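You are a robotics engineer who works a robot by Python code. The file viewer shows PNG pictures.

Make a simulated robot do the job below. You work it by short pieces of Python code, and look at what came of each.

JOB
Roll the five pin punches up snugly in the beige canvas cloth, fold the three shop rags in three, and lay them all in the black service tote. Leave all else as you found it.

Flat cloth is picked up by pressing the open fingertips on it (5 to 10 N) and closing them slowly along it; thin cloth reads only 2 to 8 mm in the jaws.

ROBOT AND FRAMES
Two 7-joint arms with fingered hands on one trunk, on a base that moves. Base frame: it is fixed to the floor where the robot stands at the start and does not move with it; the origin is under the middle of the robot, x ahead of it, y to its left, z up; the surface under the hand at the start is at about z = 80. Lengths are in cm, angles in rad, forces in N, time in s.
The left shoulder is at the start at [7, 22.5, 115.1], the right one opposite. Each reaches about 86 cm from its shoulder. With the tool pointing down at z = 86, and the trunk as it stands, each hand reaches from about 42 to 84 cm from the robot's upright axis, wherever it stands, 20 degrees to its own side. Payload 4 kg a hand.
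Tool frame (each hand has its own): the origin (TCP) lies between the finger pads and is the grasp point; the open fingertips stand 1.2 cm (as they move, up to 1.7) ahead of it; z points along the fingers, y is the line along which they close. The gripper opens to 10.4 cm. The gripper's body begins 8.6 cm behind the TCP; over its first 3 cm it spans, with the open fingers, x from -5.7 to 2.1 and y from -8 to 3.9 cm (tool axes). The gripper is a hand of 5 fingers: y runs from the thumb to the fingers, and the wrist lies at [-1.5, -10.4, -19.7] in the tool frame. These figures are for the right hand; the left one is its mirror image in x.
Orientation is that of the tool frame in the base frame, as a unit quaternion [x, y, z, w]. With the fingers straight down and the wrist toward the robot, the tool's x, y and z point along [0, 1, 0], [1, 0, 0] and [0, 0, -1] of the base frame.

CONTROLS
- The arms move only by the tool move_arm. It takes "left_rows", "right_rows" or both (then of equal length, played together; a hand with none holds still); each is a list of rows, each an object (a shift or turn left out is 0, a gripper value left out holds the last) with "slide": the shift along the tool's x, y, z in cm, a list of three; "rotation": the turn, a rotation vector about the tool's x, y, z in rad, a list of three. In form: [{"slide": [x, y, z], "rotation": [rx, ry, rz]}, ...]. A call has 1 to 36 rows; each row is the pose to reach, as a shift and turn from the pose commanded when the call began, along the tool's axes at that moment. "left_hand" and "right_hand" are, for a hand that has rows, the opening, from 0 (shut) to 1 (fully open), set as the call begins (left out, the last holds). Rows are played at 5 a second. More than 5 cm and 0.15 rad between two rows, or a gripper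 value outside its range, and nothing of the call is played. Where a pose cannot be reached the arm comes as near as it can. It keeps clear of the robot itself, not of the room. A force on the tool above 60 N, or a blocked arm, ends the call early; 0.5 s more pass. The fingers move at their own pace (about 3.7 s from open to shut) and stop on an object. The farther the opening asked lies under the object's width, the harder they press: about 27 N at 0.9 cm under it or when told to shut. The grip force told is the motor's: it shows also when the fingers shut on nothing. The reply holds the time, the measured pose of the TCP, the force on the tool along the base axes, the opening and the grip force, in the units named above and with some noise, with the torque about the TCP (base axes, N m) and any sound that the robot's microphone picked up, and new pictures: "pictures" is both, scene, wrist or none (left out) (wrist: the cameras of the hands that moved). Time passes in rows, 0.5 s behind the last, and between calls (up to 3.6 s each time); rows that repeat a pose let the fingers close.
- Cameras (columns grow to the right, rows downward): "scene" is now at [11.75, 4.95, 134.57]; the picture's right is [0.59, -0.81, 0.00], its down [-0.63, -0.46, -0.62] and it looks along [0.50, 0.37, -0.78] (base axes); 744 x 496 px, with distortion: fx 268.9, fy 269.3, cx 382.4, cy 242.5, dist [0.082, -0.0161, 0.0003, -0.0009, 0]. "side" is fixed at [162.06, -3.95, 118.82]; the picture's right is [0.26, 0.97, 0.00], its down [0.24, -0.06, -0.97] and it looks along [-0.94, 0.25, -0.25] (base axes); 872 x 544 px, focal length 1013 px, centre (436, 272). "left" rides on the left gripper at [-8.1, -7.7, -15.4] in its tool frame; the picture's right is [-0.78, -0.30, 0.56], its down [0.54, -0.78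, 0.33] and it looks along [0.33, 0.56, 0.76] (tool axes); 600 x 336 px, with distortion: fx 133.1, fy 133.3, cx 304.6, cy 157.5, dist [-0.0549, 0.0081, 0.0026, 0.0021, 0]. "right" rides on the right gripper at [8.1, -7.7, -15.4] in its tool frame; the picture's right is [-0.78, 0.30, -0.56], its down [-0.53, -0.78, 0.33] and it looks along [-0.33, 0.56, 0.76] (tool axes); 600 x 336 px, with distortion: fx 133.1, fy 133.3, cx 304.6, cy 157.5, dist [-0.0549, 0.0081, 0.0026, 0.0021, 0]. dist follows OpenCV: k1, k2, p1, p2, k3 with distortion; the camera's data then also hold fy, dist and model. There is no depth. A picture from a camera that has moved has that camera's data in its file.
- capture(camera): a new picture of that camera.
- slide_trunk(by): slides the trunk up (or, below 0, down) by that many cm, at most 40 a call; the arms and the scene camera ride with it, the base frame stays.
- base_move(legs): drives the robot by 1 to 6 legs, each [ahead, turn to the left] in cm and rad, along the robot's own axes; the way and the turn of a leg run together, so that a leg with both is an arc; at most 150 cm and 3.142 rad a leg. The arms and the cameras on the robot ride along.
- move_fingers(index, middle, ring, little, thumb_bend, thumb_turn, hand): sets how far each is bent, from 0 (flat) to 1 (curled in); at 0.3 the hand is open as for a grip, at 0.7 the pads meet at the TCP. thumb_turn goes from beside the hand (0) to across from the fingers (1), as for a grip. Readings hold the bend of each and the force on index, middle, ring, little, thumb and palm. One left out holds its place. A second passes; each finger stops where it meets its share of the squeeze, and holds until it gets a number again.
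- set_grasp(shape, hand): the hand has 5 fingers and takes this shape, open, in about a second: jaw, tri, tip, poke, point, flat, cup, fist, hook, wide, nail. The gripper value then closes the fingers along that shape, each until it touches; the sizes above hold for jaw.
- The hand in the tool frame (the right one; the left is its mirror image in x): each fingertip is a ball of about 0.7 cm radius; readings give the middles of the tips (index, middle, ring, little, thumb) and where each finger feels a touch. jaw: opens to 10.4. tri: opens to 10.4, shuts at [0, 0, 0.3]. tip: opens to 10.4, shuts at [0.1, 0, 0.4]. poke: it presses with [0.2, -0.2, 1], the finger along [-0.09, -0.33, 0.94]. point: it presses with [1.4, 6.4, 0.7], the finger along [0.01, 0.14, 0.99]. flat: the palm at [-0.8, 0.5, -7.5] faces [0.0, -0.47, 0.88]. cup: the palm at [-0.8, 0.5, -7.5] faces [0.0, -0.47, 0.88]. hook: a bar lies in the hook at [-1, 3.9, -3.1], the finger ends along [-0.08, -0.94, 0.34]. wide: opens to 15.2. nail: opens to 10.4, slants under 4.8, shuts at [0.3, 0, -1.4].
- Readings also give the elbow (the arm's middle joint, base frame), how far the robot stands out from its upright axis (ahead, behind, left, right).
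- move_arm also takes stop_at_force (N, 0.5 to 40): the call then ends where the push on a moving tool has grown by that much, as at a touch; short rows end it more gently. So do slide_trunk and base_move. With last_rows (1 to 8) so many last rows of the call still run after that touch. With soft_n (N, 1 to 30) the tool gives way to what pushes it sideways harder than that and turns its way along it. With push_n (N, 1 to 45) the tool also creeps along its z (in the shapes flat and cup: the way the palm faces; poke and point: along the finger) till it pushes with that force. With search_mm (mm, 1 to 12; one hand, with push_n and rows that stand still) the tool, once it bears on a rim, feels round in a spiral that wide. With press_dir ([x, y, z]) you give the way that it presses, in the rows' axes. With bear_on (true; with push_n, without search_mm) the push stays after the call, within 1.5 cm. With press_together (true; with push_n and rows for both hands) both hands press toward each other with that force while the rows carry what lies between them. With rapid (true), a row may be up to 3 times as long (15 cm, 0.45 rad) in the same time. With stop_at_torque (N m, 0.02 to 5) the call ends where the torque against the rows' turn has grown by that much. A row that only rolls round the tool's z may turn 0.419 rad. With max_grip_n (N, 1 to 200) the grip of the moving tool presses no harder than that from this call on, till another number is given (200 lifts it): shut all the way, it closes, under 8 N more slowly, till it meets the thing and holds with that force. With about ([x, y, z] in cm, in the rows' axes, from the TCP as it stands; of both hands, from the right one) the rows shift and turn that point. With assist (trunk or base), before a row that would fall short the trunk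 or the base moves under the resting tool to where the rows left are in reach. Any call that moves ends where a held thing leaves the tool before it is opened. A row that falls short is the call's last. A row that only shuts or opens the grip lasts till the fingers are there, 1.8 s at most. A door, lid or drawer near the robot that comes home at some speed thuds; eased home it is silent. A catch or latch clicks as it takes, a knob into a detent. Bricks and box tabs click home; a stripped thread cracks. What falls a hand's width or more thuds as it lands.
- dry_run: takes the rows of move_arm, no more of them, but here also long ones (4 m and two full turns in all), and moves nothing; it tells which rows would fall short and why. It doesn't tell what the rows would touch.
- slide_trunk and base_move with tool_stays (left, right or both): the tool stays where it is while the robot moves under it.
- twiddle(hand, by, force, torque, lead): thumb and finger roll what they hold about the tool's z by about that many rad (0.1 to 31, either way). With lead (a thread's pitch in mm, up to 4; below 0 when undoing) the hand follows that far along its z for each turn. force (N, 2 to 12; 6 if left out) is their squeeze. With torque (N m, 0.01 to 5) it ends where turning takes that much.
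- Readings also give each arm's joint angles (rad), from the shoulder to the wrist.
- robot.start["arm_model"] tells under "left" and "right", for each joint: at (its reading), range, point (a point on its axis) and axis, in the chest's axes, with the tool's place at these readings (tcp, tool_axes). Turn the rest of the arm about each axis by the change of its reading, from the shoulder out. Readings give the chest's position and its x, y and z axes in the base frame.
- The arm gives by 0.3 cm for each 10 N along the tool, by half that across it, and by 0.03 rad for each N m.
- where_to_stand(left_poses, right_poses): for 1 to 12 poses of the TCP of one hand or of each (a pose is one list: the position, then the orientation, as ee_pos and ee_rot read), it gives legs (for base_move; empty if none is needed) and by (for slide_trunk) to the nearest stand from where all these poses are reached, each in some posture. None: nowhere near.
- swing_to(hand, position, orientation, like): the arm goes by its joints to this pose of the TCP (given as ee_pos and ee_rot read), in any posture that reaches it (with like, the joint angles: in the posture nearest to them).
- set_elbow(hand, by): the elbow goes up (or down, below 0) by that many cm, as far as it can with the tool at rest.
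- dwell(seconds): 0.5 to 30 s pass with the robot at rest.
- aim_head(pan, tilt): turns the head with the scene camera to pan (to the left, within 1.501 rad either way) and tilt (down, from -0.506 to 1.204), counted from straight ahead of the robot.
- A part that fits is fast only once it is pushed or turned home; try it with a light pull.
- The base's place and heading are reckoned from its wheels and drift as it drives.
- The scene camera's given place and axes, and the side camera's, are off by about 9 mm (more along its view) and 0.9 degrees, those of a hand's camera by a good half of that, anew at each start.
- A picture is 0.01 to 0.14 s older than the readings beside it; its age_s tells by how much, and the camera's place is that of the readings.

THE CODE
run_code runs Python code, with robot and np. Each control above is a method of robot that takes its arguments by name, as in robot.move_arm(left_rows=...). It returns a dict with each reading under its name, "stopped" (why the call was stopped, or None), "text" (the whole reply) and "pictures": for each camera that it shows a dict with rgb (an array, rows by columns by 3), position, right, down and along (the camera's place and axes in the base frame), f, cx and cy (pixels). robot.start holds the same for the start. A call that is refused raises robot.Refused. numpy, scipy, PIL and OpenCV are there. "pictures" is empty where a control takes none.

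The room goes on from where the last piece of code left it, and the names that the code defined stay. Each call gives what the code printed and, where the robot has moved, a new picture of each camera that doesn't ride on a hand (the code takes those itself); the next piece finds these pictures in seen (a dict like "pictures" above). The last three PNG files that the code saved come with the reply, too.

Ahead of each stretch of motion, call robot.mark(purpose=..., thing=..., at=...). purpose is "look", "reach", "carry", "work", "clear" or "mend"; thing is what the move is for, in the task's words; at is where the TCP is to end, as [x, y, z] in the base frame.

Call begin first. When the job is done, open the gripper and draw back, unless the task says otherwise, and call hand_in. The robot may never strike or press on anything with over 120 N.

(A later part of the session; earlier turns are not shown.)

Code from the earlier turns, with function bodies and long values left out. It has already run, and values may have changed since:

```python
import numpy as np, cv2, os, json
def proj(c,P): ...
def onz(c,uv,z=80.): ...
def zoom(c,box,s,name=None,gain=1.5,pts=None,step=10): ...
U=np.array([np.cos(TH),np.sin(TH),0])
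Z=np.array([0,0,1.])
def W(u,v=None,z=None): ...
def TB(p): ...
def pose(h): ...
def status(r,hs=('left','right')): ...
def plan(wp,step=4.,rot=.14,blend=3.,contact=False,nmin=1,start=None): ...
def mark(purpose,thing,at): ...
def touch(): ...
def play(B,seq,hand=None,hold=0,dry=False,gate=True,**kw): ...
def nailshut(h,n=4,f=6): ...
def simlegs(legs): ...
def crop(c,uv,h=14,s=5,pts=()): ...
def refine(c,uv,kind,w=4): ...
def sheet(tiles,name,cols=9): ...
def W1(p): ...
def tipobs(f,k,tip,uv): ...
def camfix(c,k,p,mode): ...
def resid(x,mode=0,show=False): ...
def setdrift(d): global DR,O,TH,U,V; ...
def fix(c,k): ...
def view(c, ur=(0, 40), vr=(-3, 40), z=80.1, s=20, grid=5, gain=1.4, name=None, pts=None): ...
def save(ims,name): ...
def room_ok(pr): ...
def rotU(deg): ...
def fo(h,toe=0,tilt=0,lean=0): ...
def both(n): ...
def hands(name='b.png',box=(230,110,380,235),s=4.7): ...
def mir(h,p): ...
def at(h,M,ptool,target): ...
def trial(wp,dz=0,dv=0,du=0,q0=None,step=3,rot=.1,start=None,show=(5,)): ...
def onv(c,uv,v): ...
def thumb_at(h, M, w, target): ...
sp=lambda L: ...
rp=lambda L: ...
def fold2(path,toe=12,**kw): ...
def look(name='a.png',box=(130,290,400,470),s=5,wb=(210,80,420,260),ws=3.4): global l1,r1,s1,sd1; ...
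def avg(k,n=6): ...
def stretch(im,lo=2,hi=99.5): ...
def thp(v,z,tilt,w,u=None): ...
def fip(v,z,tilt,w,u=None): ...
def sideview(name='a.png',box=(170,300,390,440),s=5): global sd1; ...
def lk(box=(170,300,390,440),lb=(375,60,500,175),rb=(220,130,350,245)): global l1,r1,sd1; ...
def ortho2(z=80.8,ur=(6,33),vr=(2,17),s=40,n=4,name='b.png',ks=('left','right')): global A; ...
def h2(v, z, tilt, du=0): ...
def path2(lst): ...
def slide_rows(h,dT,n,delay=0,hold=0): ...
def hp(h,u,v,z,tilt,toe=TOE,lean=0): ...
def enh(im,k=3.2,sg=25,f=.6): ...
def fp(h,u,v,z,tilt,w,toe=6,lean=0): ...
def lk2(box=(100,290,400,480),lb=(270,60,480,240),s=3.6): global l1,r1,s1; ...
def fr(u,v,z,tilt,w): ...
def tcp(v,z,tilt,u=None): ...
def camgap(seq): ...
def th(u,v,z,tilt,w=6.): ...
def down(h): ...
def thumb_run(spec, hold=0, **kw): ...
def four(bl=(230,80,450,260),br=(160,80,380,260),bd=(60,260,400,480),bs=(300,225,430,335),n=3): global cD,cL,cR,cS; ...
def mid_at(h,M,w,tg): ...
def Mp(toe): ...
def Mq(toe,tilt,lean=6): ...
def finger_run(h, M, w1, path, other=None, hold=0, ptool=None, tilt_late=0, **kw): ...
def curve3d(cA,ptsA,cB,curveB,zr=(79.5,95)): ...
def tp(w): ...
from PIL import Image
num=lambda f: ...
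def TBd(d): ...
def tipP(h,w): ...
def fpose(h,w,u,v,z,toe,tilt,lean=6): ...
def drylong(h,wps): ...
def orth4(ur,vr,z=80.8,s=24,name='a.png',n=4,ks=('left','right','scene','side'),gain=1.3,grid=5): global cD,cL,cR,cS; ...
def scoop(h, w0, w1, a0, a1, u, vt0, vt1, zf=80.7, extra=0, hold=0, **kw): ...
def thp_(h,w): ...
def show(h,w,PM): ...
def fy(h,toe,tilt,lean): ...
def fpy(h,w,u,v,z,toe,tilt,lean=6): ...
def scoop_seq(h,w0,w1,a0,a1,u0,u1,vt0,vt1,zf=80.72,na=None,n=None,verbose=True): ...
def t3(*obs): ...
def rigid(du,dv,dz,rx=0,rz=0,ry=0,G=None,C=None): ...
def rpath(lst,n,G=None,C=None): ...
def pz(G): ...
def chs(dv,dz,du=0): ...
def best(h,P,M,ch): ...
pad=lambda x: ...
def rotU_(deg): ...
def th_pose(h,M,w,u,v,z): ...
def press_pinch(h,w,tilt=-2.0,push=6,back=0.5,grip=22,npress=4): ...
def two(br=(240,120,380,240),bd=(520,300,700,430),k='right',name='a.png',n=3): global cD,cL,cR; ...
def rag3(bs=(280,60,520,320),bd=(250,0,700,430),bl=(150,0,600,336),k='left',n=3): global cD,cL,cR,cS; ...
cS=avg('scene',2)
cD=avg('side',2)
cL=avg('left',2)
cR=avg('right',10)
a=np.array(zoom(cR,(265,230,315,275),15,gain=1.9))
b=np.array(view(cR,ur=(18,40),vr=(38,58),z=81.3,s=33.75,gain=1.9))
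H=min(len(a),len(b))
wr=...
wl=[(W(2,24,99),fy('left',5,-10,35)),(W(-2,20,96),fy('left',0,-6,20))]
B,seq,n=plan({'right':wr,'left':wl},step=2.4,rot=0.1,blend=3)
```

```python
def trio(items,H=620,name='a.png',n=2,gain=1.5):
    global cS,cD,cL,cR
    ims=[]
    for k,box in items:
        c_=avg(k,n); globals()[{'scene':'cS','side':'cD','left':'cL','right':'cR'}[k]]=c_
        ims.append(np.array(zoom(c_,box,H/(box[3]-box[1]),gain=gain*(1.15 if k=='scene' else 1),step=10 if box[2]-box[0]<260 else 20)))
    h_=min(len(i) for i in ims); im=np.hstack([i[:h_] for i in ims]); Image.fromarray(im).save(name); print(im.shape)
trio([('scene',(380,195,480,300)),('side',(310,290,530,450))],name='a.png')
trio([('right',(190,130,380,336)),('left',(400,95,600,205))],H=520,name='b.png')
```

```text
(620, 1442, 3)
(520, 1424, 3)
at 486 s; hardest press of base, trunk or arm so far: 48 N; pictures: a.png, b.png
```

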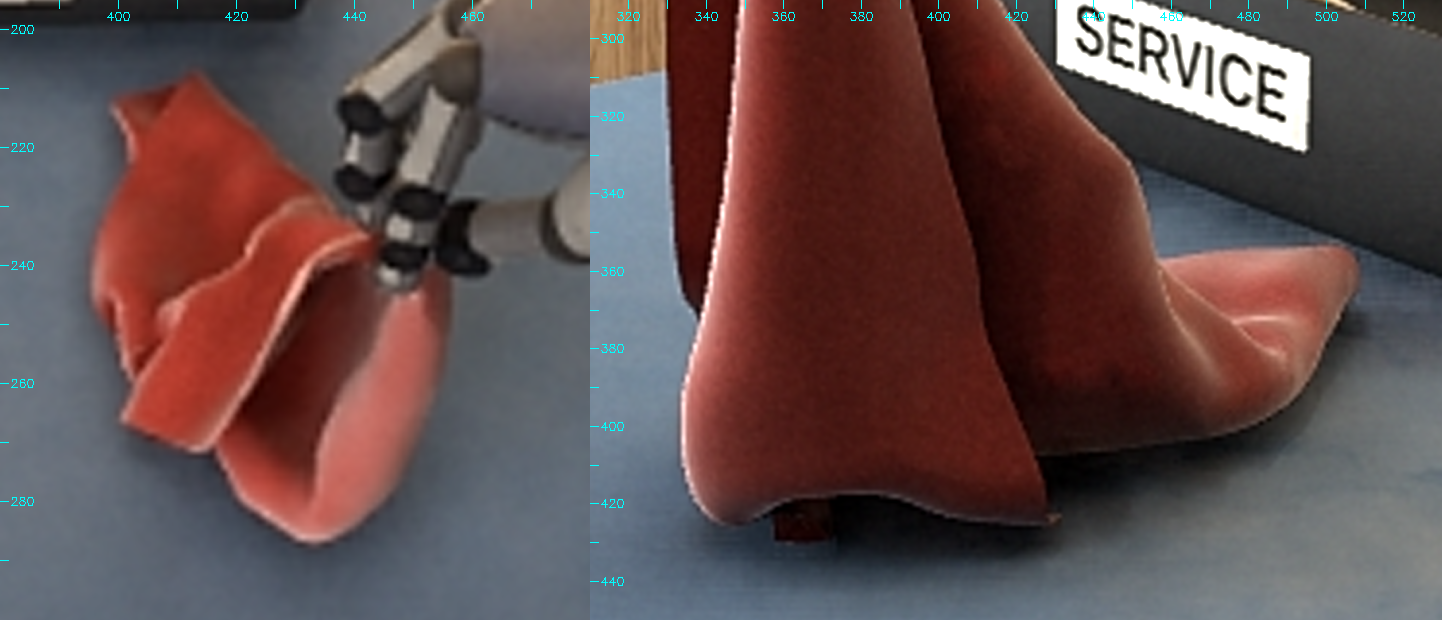

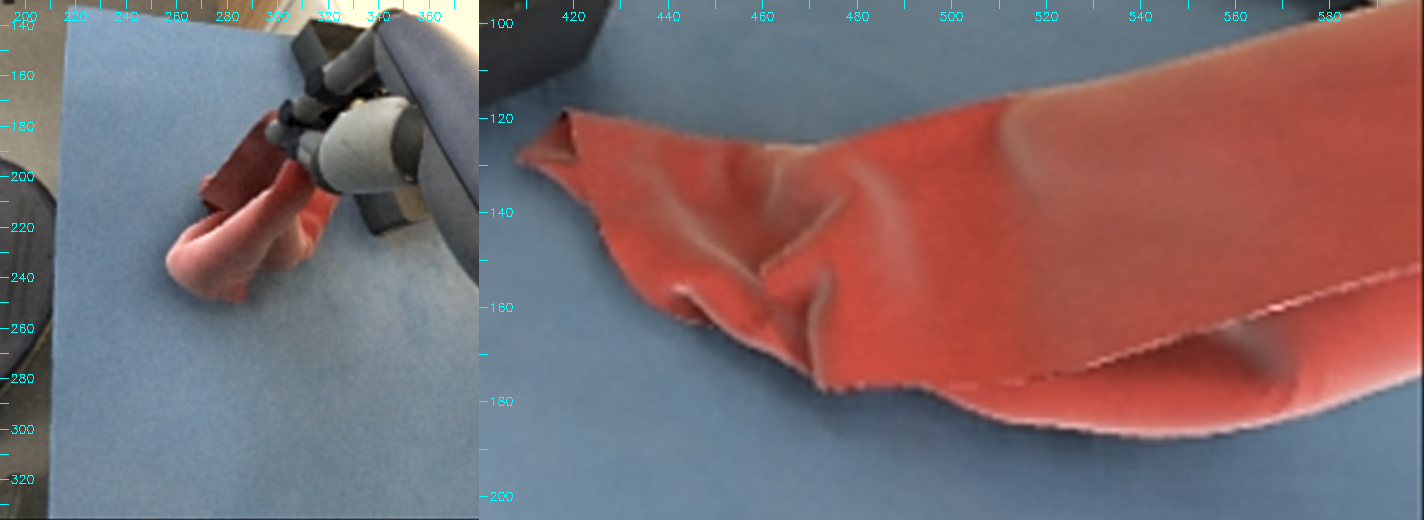

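```python
print('D',TB(onz(cD,(431,423),80.3)).round(1),t3((cD,(431,423)),(cR,(286,250))))
print('p1',t3((cS,(401,266)),(cL,(473,177))),t3((cS,(404,258)),(cL,(473,177))),t3((cS,(401,266)),(cR,(270,201))))
print('C',t3((cS,(399,213)),(cL,(408,128))),t3((cS,(413,207)),(cL,(419,119))))
print(curve3d(cL,[(598,151),(560,162),(525,174),(495,176),(475,177)],cS,[(443,236),(432,241),(424,255),(417,270),(413,271),(401,266)],zr=(79.5,106)))
print(curve3d(cL,[(598,174),(575,182),(545,187),(515,183),(497,178)],cS,[(445,275),(440,284),(432,287),(422,281),(417,271),(413,265)],zr=(79.5,106)))
a=np.array(view(avg('left',6),ur=(18,45),vr=(2,34),z=80.6,s=26)); b=np.array(view(avg('scene',6),ur=(18,45),vr=(2,34),z=80.6,s=26,gain=1.7))
Image.fromarray(np.hstack([a,b])).save('a.png')
```

```text
D [[39.9 17.4 80.3]] [41.3 16.3 81. ]
p1 [28.3 14.7 82.1] [28.8 15.7 82.5] [28.3 14.3 82.4]
C [28.9 32.3 80.7] [33.1 33.5 81.6]
[[31.7 11.5 92.   0.1]
 [31.6 11.7 89.4  0.1]
 [30.8 11.8 86.2  0.1]
 [31.  13.3 82.6  0. ]
 [30.4 14.8 80.1  0. ]]
[[37.4  9.3 85.5  0.1]
 [32.3  9.2 87.2  0. ]
 [35.5  9.4 81.8  0.1]
 [33.4 11.3 81.4  0.1]
 [33.1 13.1 80.4  0.1]]
at 486 s; hardest press of base, trunk or arm so far: 48 N; pictures: a.png
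```

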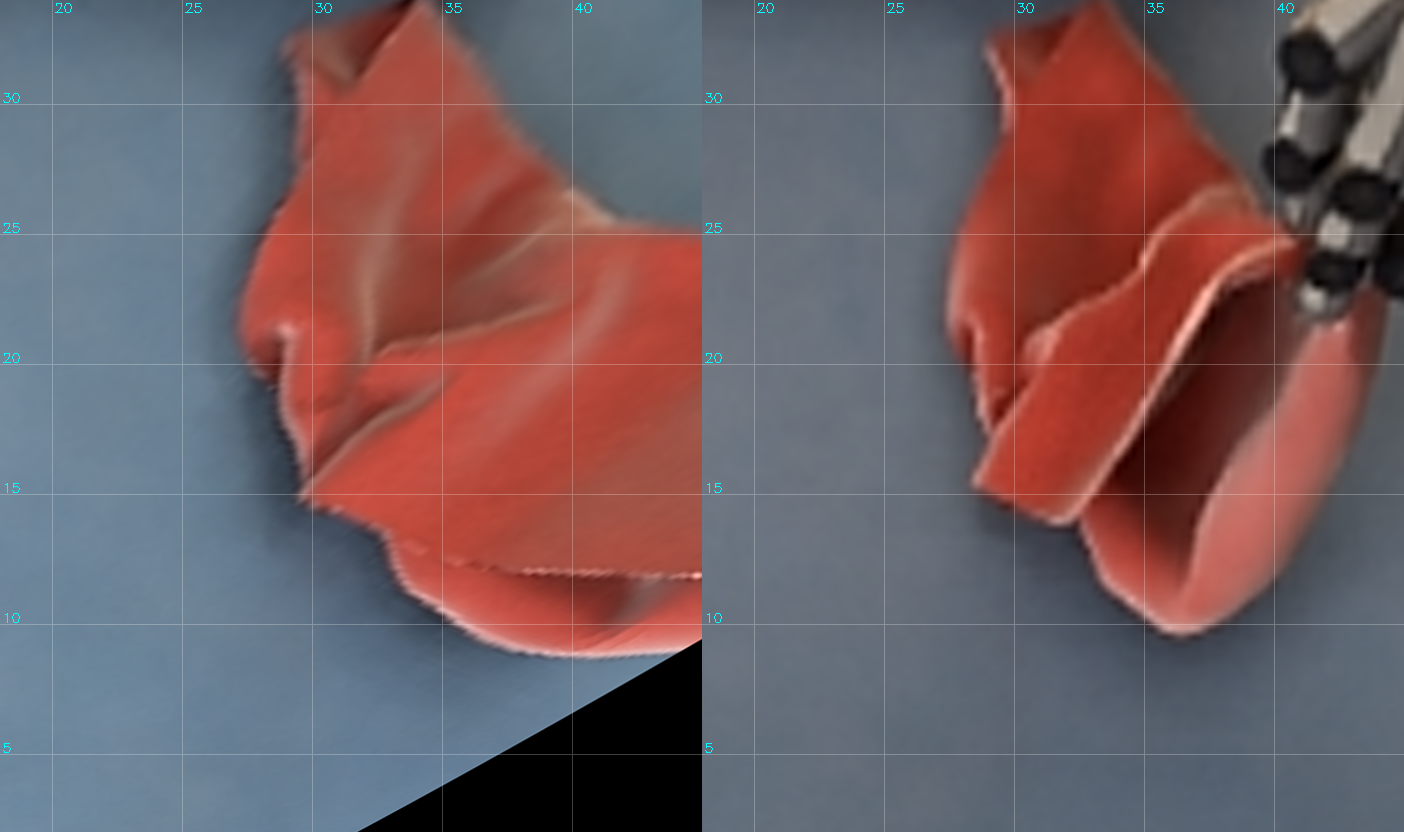

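```python
for toe,tilt,lean in ((75,-8,0),(85,-10,-4),(65,-6,10)):
    wr=[(W(27,12,100.5),fy('right',(58+toe)/2,-13,5)),(W(20,13,93),fy('right',toe,-10,lean)),(W(16,13.5,82.5),fy('right',toe,tilt,lean))]
    B,seq,n=plan({'right':wr},step=2.4,rot=0.1,blend=4); print(toe,n)
    play(B,seq,None,0,dry=True)
```

```text
75 14
 pred right n 14 err 0.0 margin 0.12 q [ 0.6   0.49 -1.31  1.81  0.82 -0.74 -0.17] elbow end [ 57.  -1. 104.] min [ 57. -11. 104.] max [ 74.  -1. 120.]
 dry: None | every row is in reach
85 14
 pred right n 14 err 0.0 margin 0.13 q [ 0.62  0.5  -1.32  1.79  0.99 -0.7  -0.45] elbow end [ 58.  -1. 104.] min [ 58. -11. 104.] max [ 74.  -0. 120.]
 dry: None | every row is in reach
65 14
 pred right n 14 err 0.0 margin 0.11 q [ 0.6   0.49 -1.28  1.78  0.89 -0.77 -0.  ] elbow end [ 57.  -1. 104.] min [ 57. -11. 104.] max [ 74.  -1. 120.]
 dry: None | every row is in reach
at 486 s; hardest press of base, trunk or arm so far: 48 N; pictures: scene, side
```

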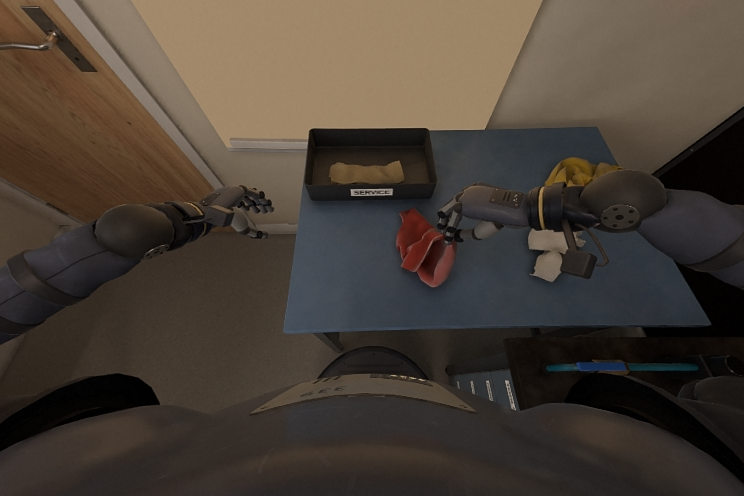

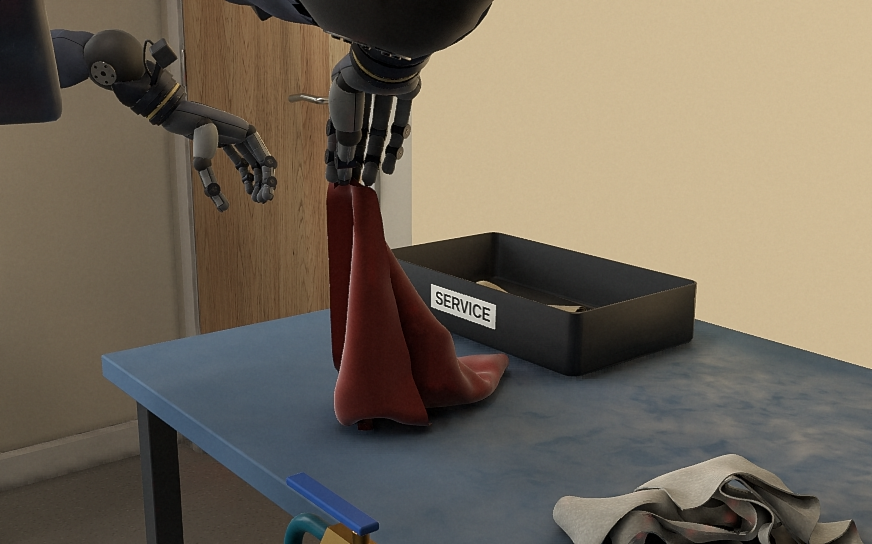

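```python
print(pose('right'),pose('left'))
```

```text
(array([ 70.38,  13.57, 104.56]), array([[-0.109, -0.949, -0.297],
       [-0.98 ,  0.153, -0.128],
       [ 0.167,  0.277, -0.946]])) (array([33.23,  7.77, 96.01]), array([[-0.881, -0.384,  0.277],
       [-0.331,  0.918,  0.219],
       [-0.338,  0.102, -0.936]]))
at 486 s; hardest press of base, trunk or arm so far: 48 N; pictures: none, as the robot has not moved
```

```python
from PIL import Image
cS=avg('scene',3); cD=avg('side',3)
Image.fromarray(np.clip(cS['rgb'],0,255).astype(np.uint8)).resize((1488,992),Image.LANCZOS).save('a.png')
Image.fromarray(np.clip(cD['rgb'],0,255).astype(np.uint8)).resize((1744,1088),Image.LANCZOS).save('b.png')
```

```text
at 486 s; hardest press of base, trunk or arm so far: 48 N; pictures: a.png, b.png
```

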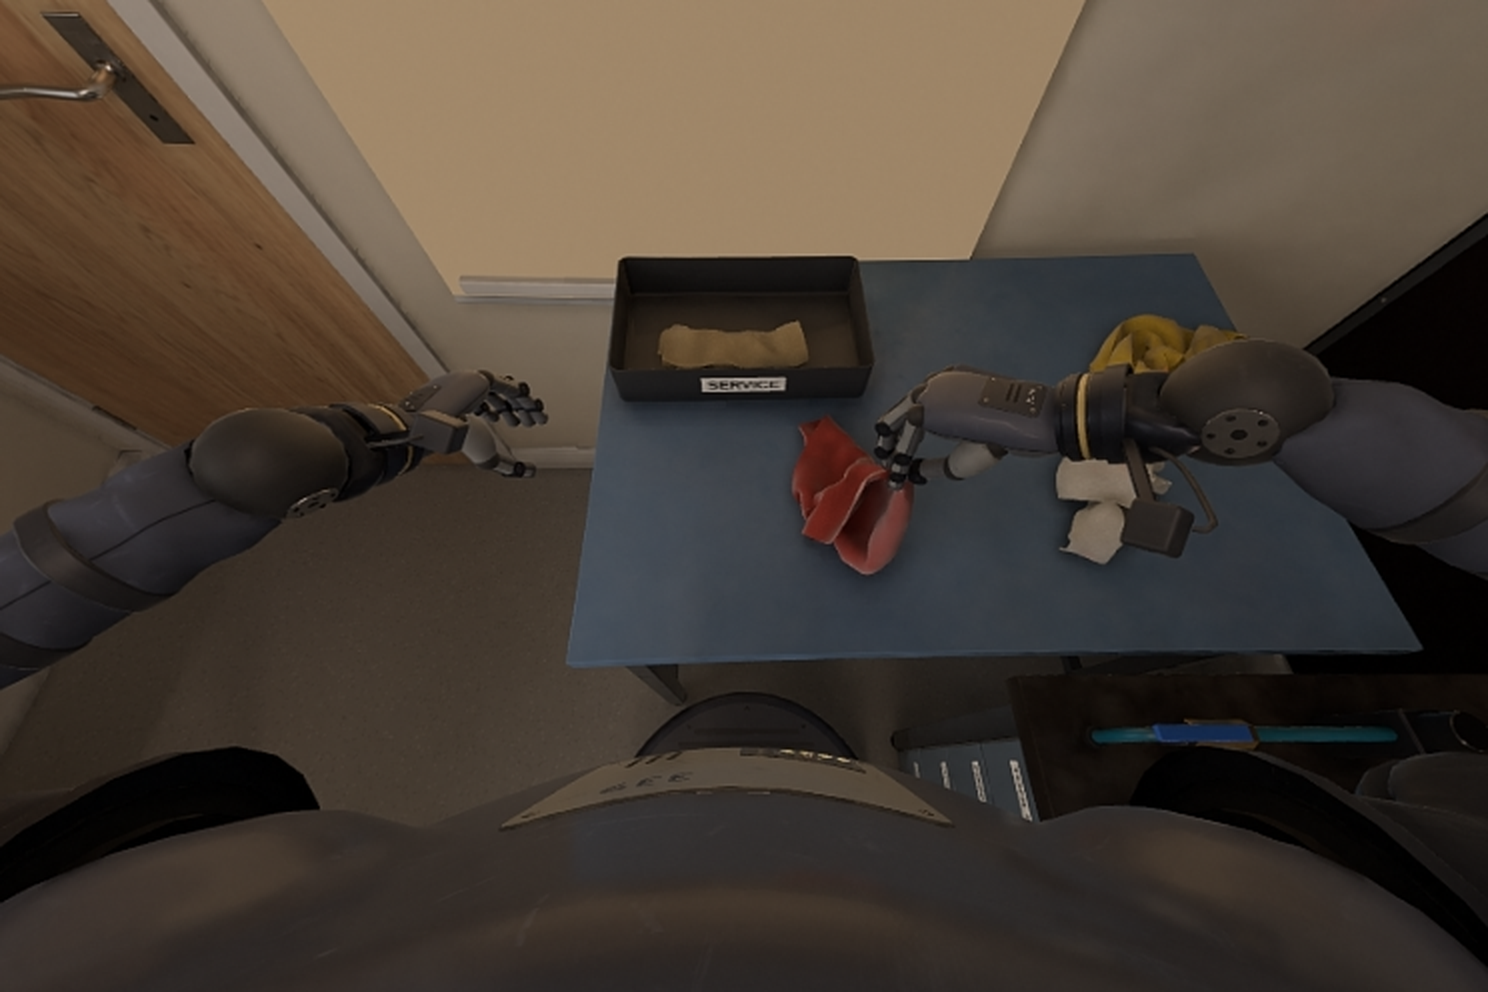

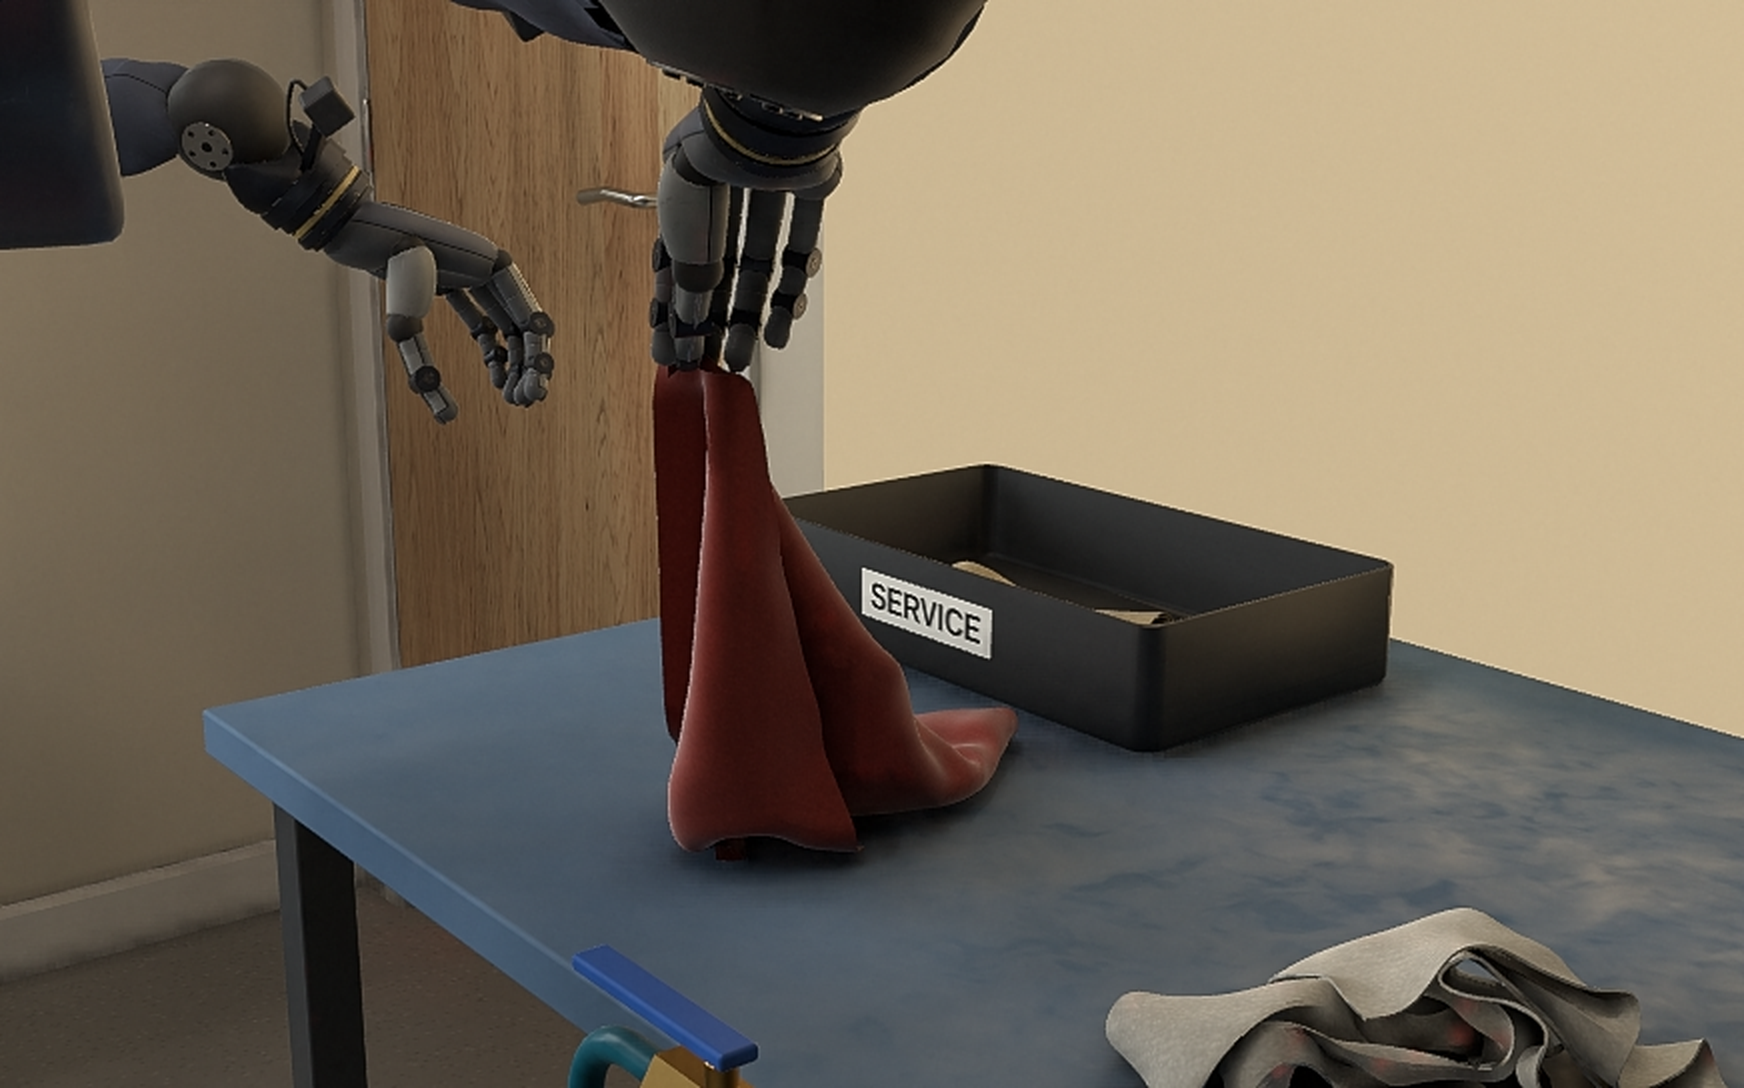

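```python
wr=[(W(27,12,100.5),fy('right',66,-13,5)),(W(20,13,93),fy('right',75,-10,0)),(W(16,13.5,82.5),fy('right',75,-8,0))]
B,seq,n=plan({'right':wr},step=2.4,rot=0.1,blend=4)
mark('work','red shop rag',W(16,13.5,82.5))
r=play(B,seq); status(r,('right',))
orth4((5,50),(0,38),z=80.8,s=16,ks=('scene','side'),name='a.png')
trio([('scene',(280,170,500,330)),('side',(230,230,560,470)),('right',(150,60,450,300))],H=560,name='b.png')
```

```text
right T [15.95 13.41 82.49] w 0.0 gf 22.3 F [0.0, 0.0, 2.2] ff [0.0, 0.0, 0.1, 0.0, 0.0, 0.1] el [ 57.  -1. 104.] q [ 0.61  0.5  -1.32  1.82  0.83 -0.74 -0.17]
  | right joints allow a turn about the tool's z of: [1.745, -3.316] / hardest press of base, trunk or arm so far: 48 N / stops so far: 1
right T [15.95 13.41 82.49] w 0.0 gf 22.3 F [0.0, 0.0, 2.2] ff [0.0, 0.0, 0.1, 0.0, 0.0, 0.1] el [ 57.  -1. 104.] q [ 0.61  0.5  -1.32  1.82  0.83 -0.74 -0.17]
  | right joints allow a turn about the tool's z of: [1.745, -3.316] / hardest press of base, trunk or arm so far: 48 N / stops so far: 1
(560, 2240, 3)
at 489 s; hardest press of base, trunk or arm so far: 48 N; pictures: scene, side, a.png
```

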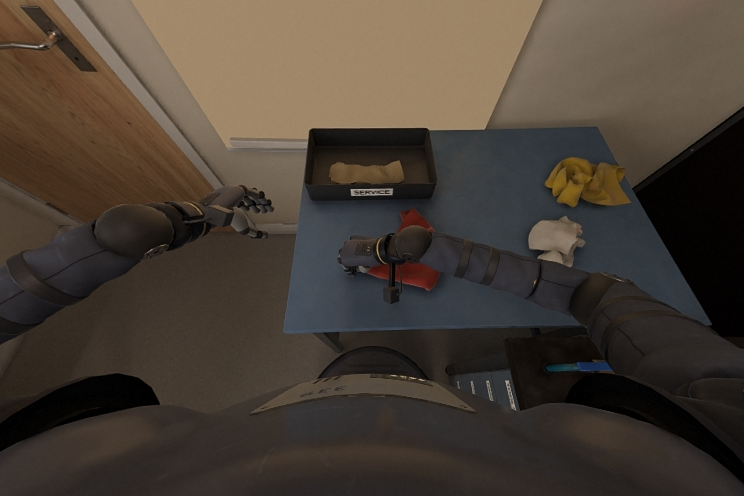

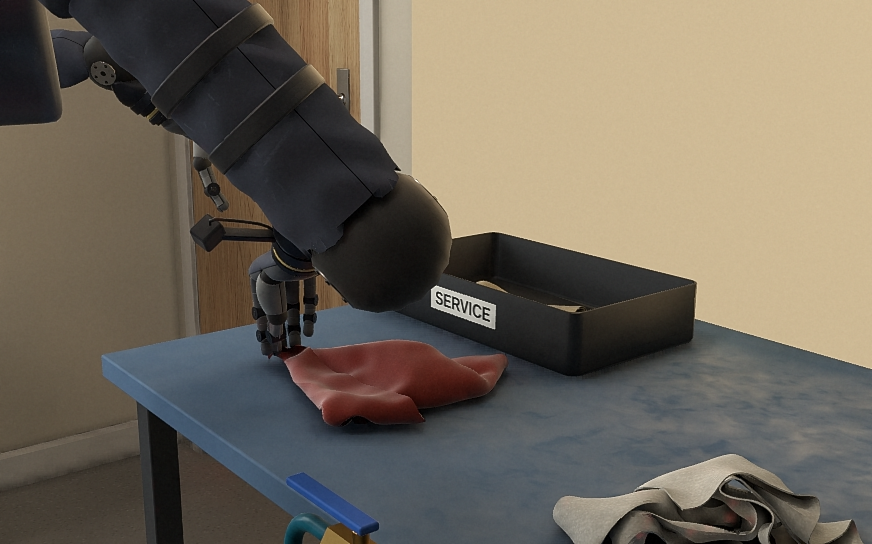

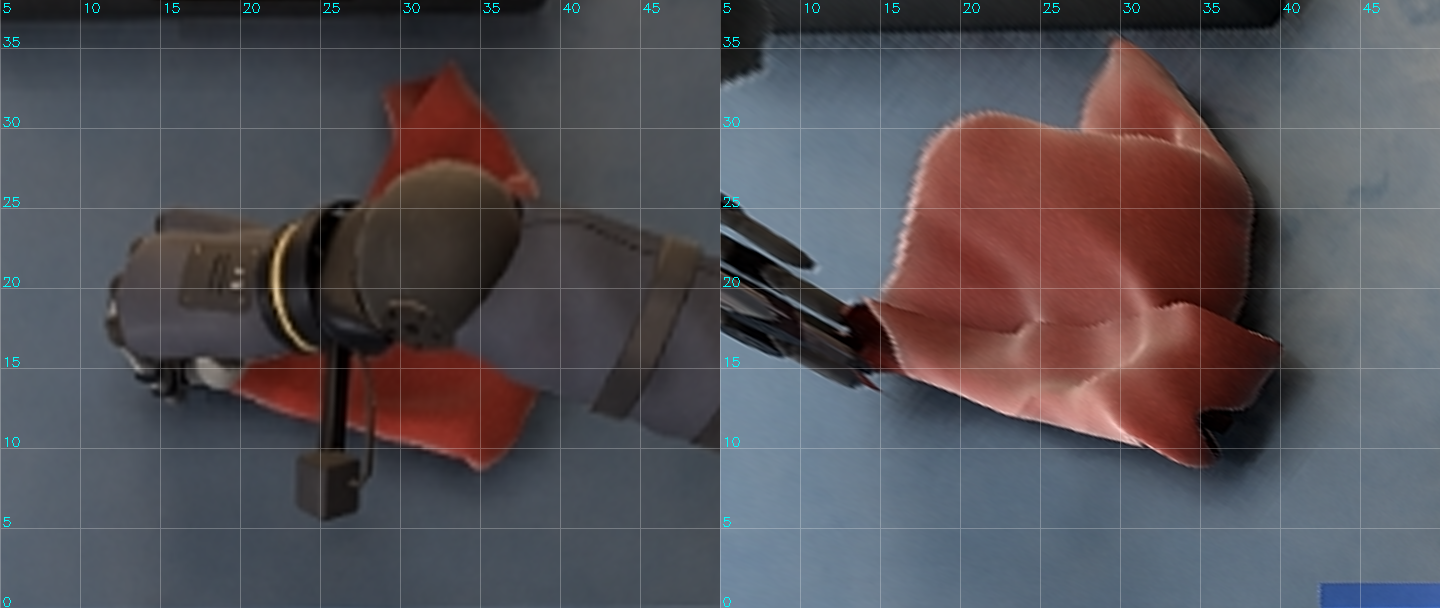

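```python
trio([('left',(150,60,500,336)),('side',(230,300,560,470)),('right',(100,40,500,336))],H=480,name='a.png')
```

```text
(480, 2187, 3)
at 489 s; hardest press of base, trunk or arm so far: 48 N; pictures: none, as the robot has not moved
```

```python
trio([('left',(150,60,500,336)),('right',(100,40,500,336))],H=640,name='a.png')
trio([('side',(230,300,560,470))],H=700,name='b.png')
```

```text
(640, 1675, 3)
(699, 1358, 3)
at 489 s; hardest press of base, trunk or arm so far: 48 N; pictures: a.png, b.png
```

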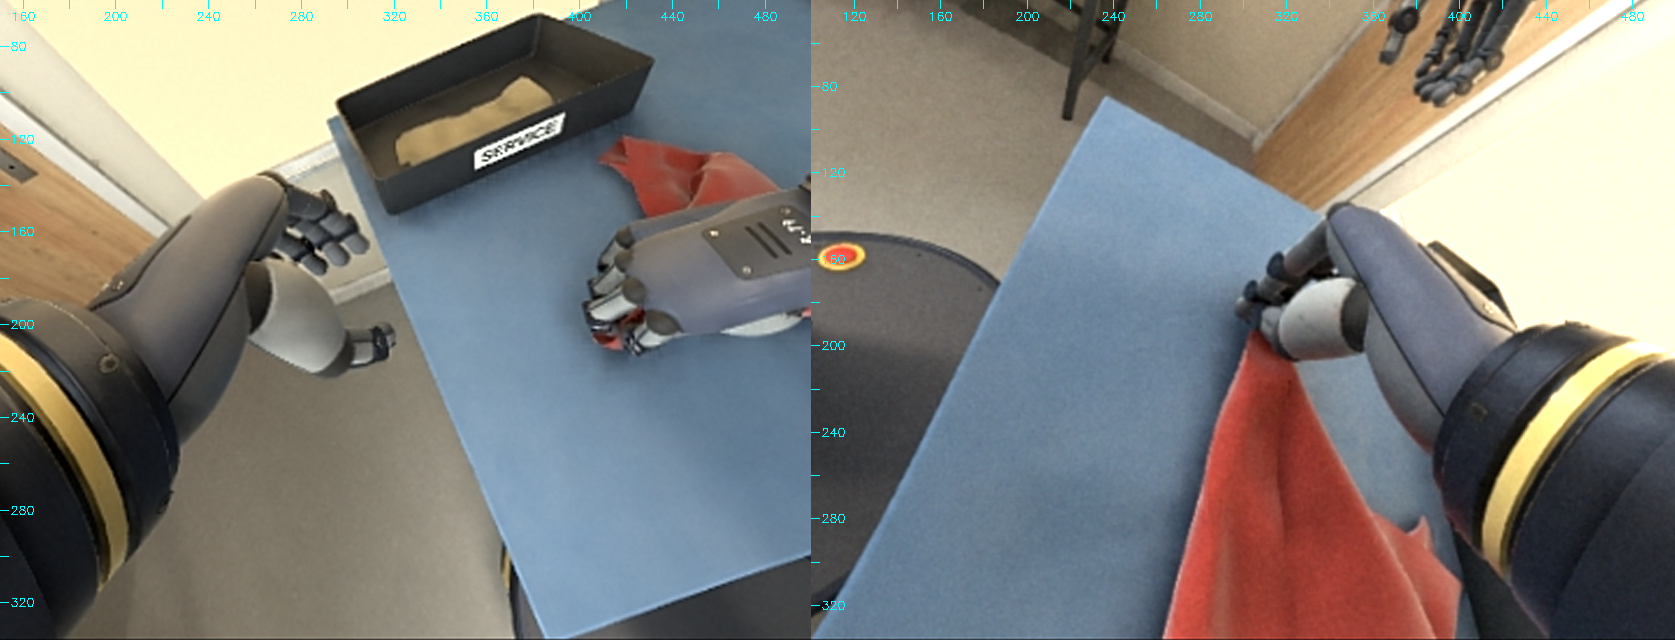

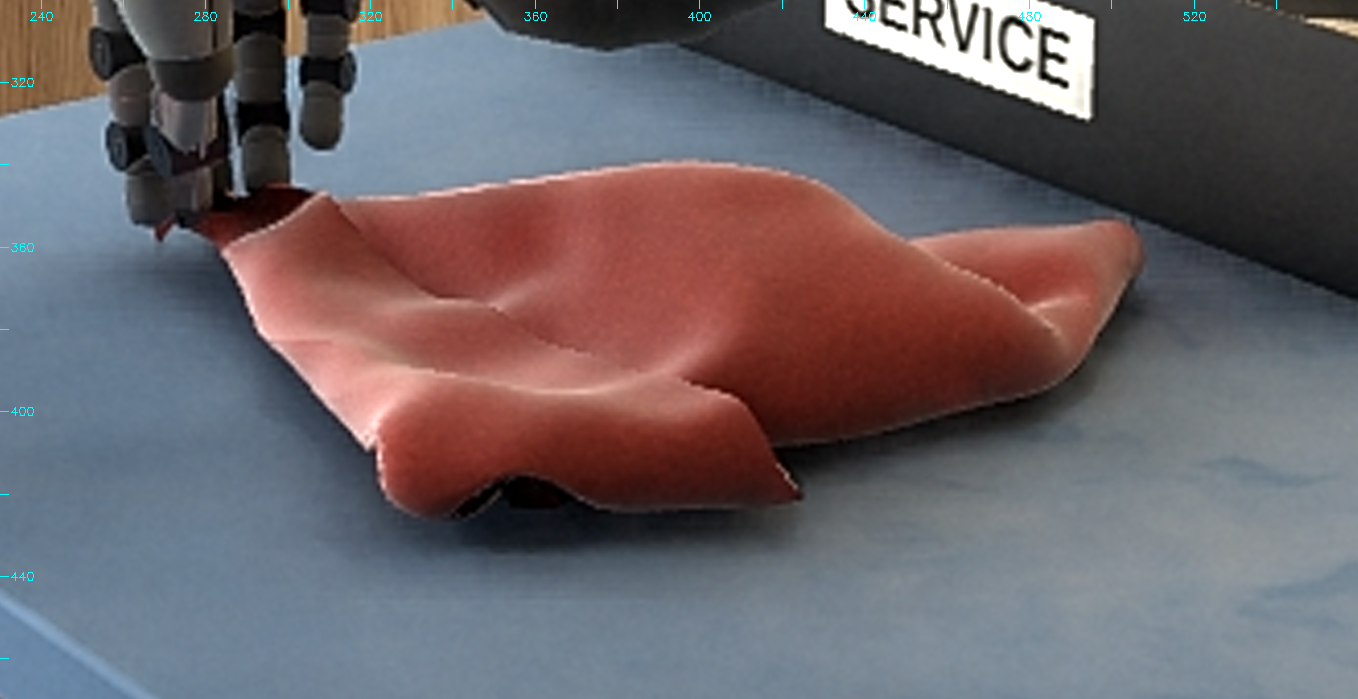

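```python
Mr=fy('right',80,-8,4); Ml=fy('left',60,-6,6)
Pr=th_pose('right',Mr,3.7,42.5,15,87.5); Pl=th_pose('left',Ml,3.7,12.5,12,88)
show('right',3.7,Pr); show('left',3.7,Pl)
p0,M0=pose('right')
wr=[(p0+np.array([0,0,0.5]),M0),(p0+Z*5+U*1.0,M0),(W(28,14,90),Mr),Pr]
wl=[Pl]
B,seq,n=plan({'right':wr,'left':wl},step=2.6,rot=0.1,blend=2.5)
print(n,camgap(seq).round(1))
print([np.linalg.norm(a[0]-b[0]).round(0) for a,b in zip(seq['left'],seq['right'])])
print([TB(a[0]).round(1) for a in seq['right']])
play(B,seq,dry=True);
```

```text
right TCP [40.  15.5 88.2] mid [37.6 17.  88. ] idx [37.3 15.3 88.2] ring [37.9 18.7 88.3] th [42.5 15.  87.5] cam [ 48.5   6.9 102.9] wr [ 53.3  16.  106.1]
left TCP [14.7 13.3 88.6] mid [16.5 15.5 88.3] idx [17.3 14.1 88.5] ring [15.6 17.  88.5] th [12.5 12.  88. ] cam [  9.9   3.1 103.8] wr [  2.2  10.2 106.8]
13 [27.4 25.6 25.4 26.3 27.6 29.  30.6 32.2 33.8 35.4 37.  38.2 38.8]
[np.float64(22.0), np.float64(20.0), np.float64(19.0), np.float64(19.0), np.float64(19.0), np.float64(20.0), np.float64(21.0), np.float64(22.0), np.float64(22.0), np.float64(23.0), np.float64(24.0), np.float64(25.0), np.float64(25.0)]
[array([16.2, 13.4, 83.9]), array([16.8, 13.4, 86.2]), array([18.5, 13.5, 87.8]), array([20.8, 13.6, 88.4]), array([23.2, 13.7, 88.9]), array([25.5, 13.9, 89.4]), array([27.9, 14. , 89.8]), array([30.2, 14.3, 89.7]), array([32.6, 14.6, 89.3]), array([34.9, 14.8, 88.9]), array([37.3, 15.1, 88.6]), array([39. , 15.4, 88.3]), array([40. , 15.5, 88.2])]
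 pred right n 13 err 0.0 margin 0.52 q [ 0.67  1.08 -1.16  1.85  1.81 -0.82 -1.04] elbow end [ 71.  -7. 115.] min [ 58.  -7. 104.] max [ 71.  -0. 115.]
 pred left n 13 err 0.0 margin 0.21 q [ 0.42  0.82 -1.    2.14  0.84 -0.86  0.06] elbow end [-25.  -5. 107.] min [-32. -14. 107.] max [-25.  -5. 114.]
 dry: None | every row is in reach
at 489 s; hardest press of base, trunk or arm so far: 48 N; pictures: scene, side
```

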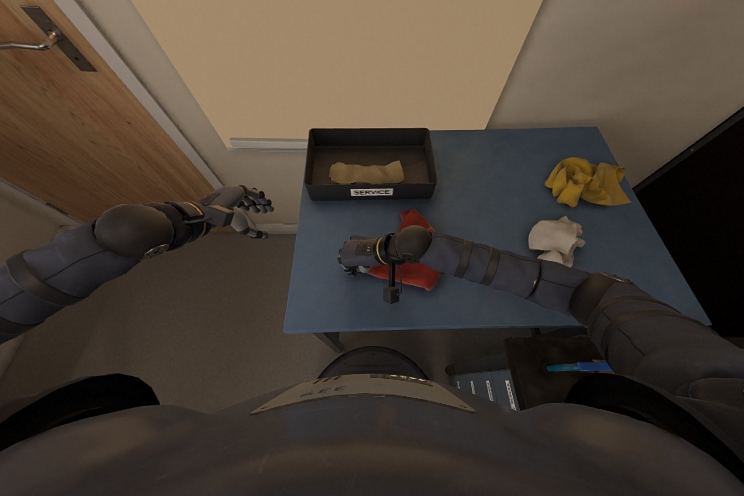

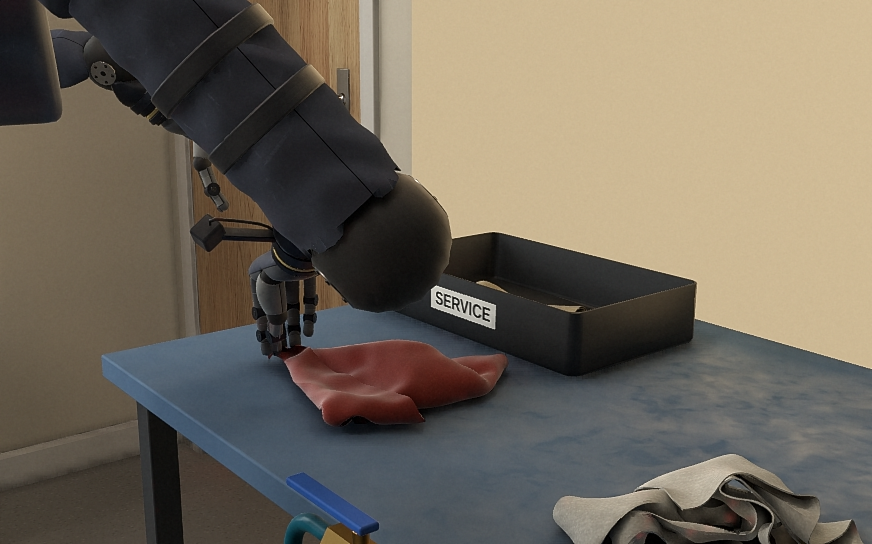

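```python
seq['right']=[(p0+Z*0.03*k,M0) for k in (1,2,3)]+seq['right']
Bl,sl,nl=plan({'left':wl},step=2.6,rot=0.1,nmin=len(seq['right']))
seq['left']=sl['left']
print(camgap(seq).min(),[np.linalg.norm(a[0]-b[0]).round(0) for a,b in zip(seq['left'],seq['right'])])
mark('reach','red shop rag',Pr[0])
r=play(B,seq,{'right':3.7/10.4,'left':3.7/10.4})
orth4((5,50),(0,38),z=80.8,s=18,name='a.png')
```

```text
23.045896967168 [np.float64(23.0), np.float64(21.0), np.float64(20.0), np.float64(18.0), np.float64(16.0), np.float64(16.0), np.float64(16.0), np.float64(17.0), np.float64(18.0), np.float64(19.0), np.float64(20.0), np.float64(21.0), np.float64(23.0), np.float64(24.0), np.float64(25.0), np.float64(25.0)]
right T [40.01 15.41 88.26] w 3.68 gf 0.0 F [-1.3, -1.4, 1.8] ff [0.1, 0.0, 0.0, 0.0, 0.0, 0.1] el [ 72.  -8. 115.] q [ 0.66  1.09 -1.15  1.86  1.8  -0.8  -1.04]
left T [14.77 13.4  88.58] w 3.71 gf 0.1 F [-1.2, -0.1, -0.3] ff [0.1, 0.1, 0.0, 0.1, 0.0, 0.0] el [-25.  -5. 107.] q [ 0.41  0.82 -0.99  2.14  0.84 -0.86  0.06]
  | left joints allow a turn about the tool's z of: [3.665, -1.92] / right joints allow a turn about the tool's z of: [2.443, -2.793] / hardest press of base, trunk or arm so far: 48 N / stops so far: 1
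at 493 s; hardest press of base, trunk or arm so far: 48 N; pictures: scene, side, a.png
```

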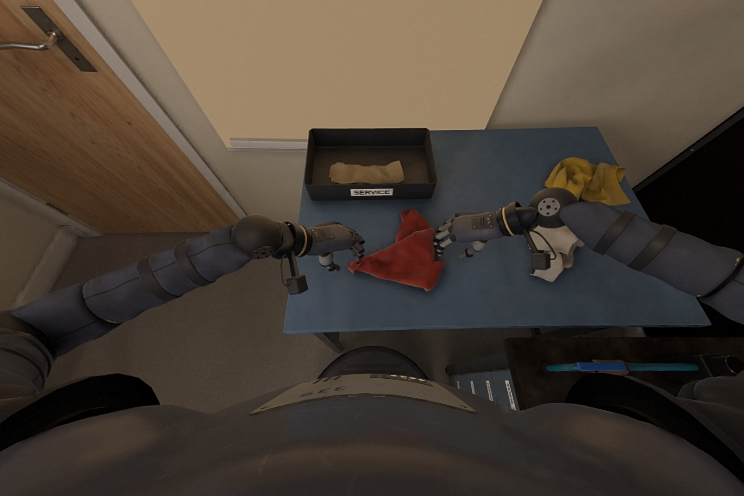

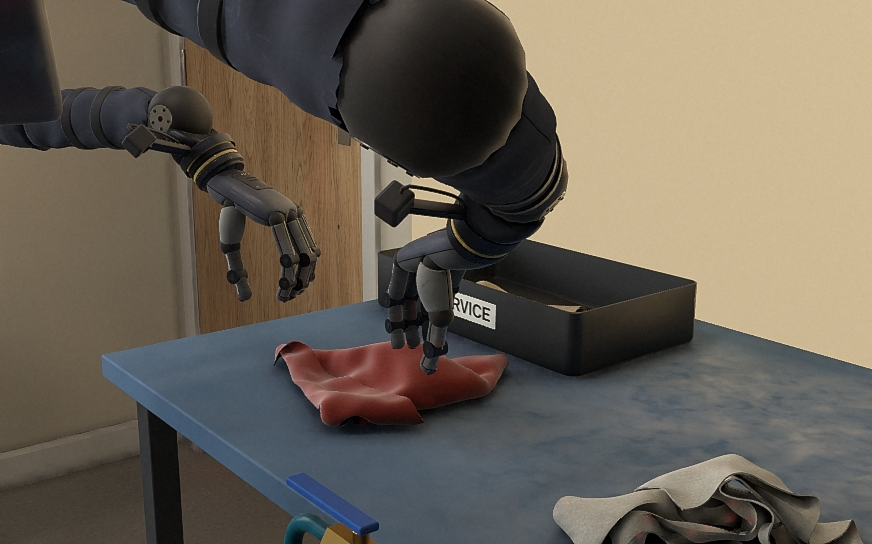

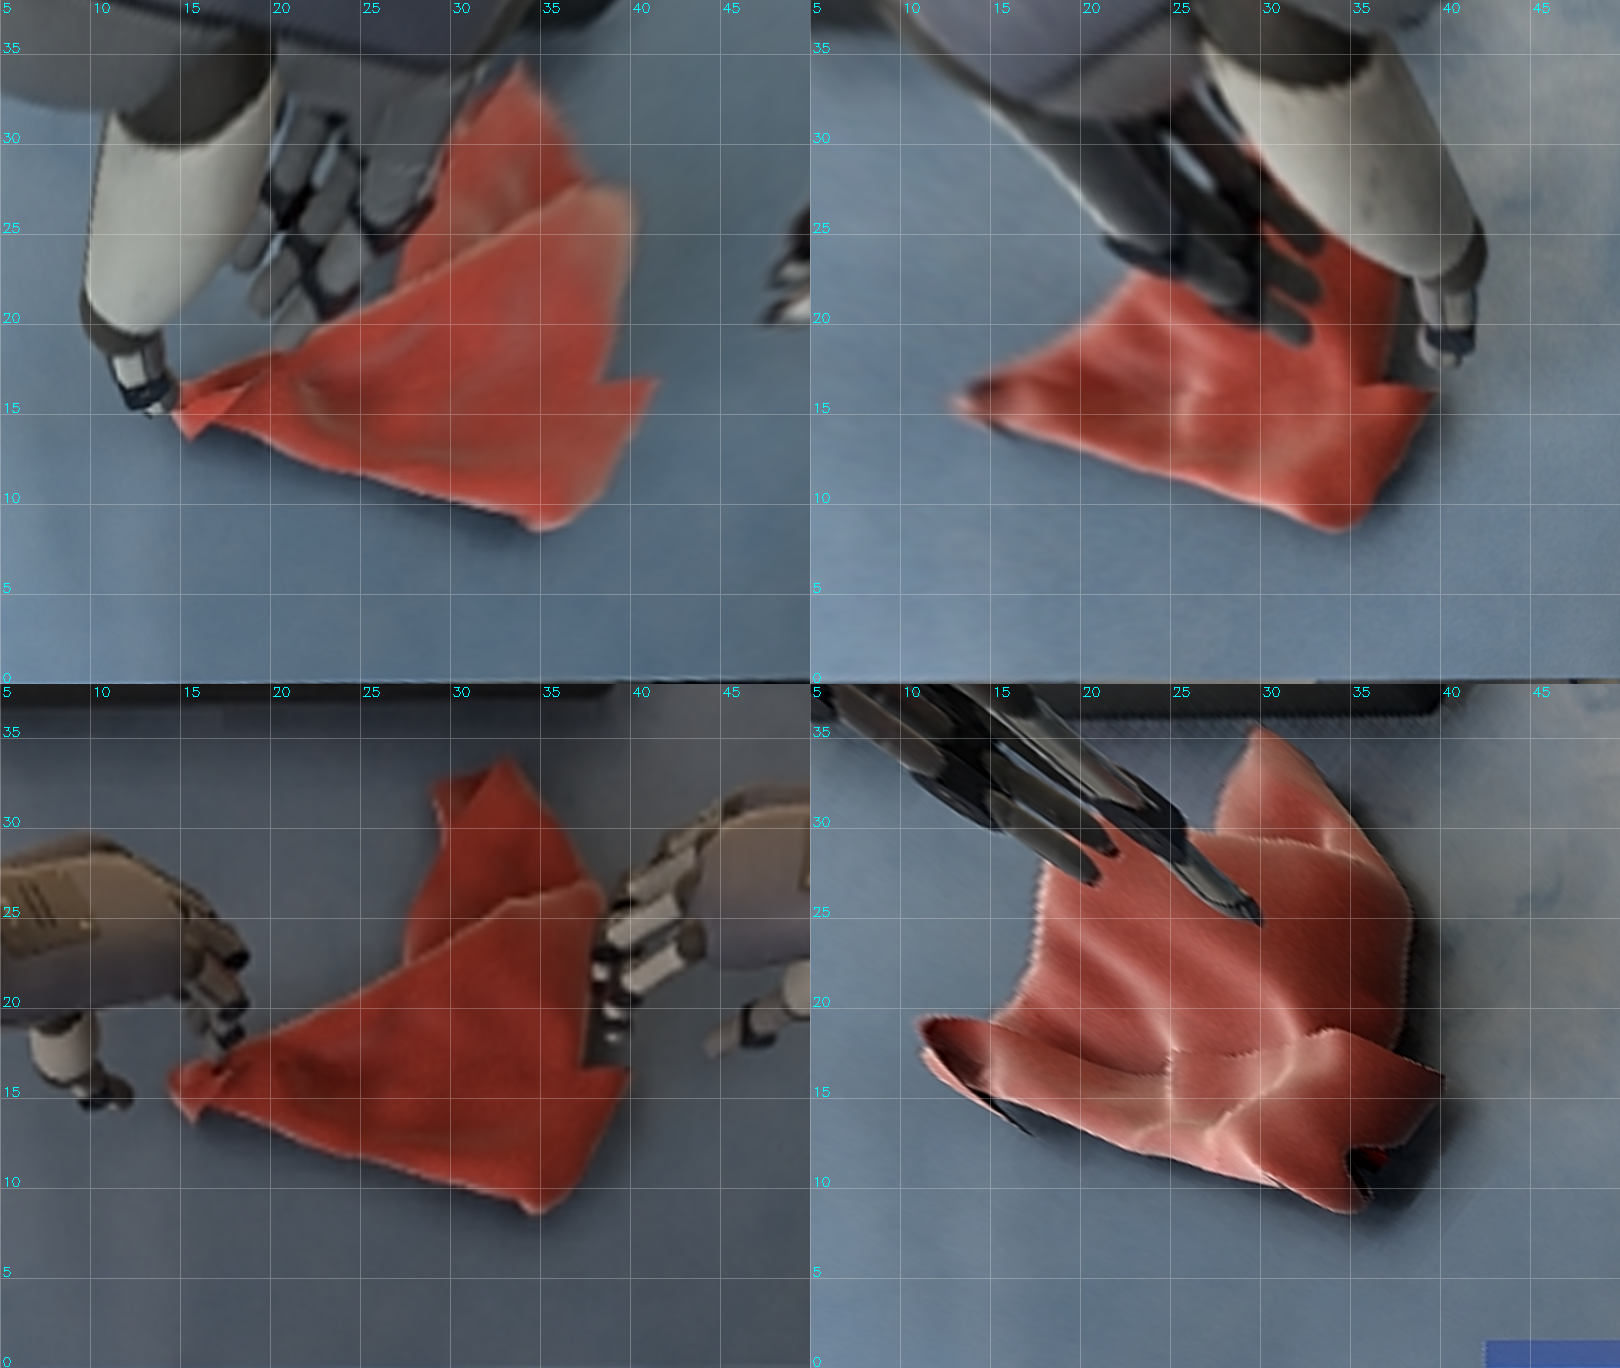

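```python
trio([('side',(300,370,450,445)),],H=700,name='a.png',n=4)
trio([('side',(260,325,340,400)),('left',(300,160,380,240)),('right',(250,170,350,260))],H=600,name='b.png',n=4)
```

```text
(700, 1400, 3)
(600, 1906, 3)
at 493 s; hardest press of base, trunk or arm so far: 48 N; pictures: a.png, b.png
```

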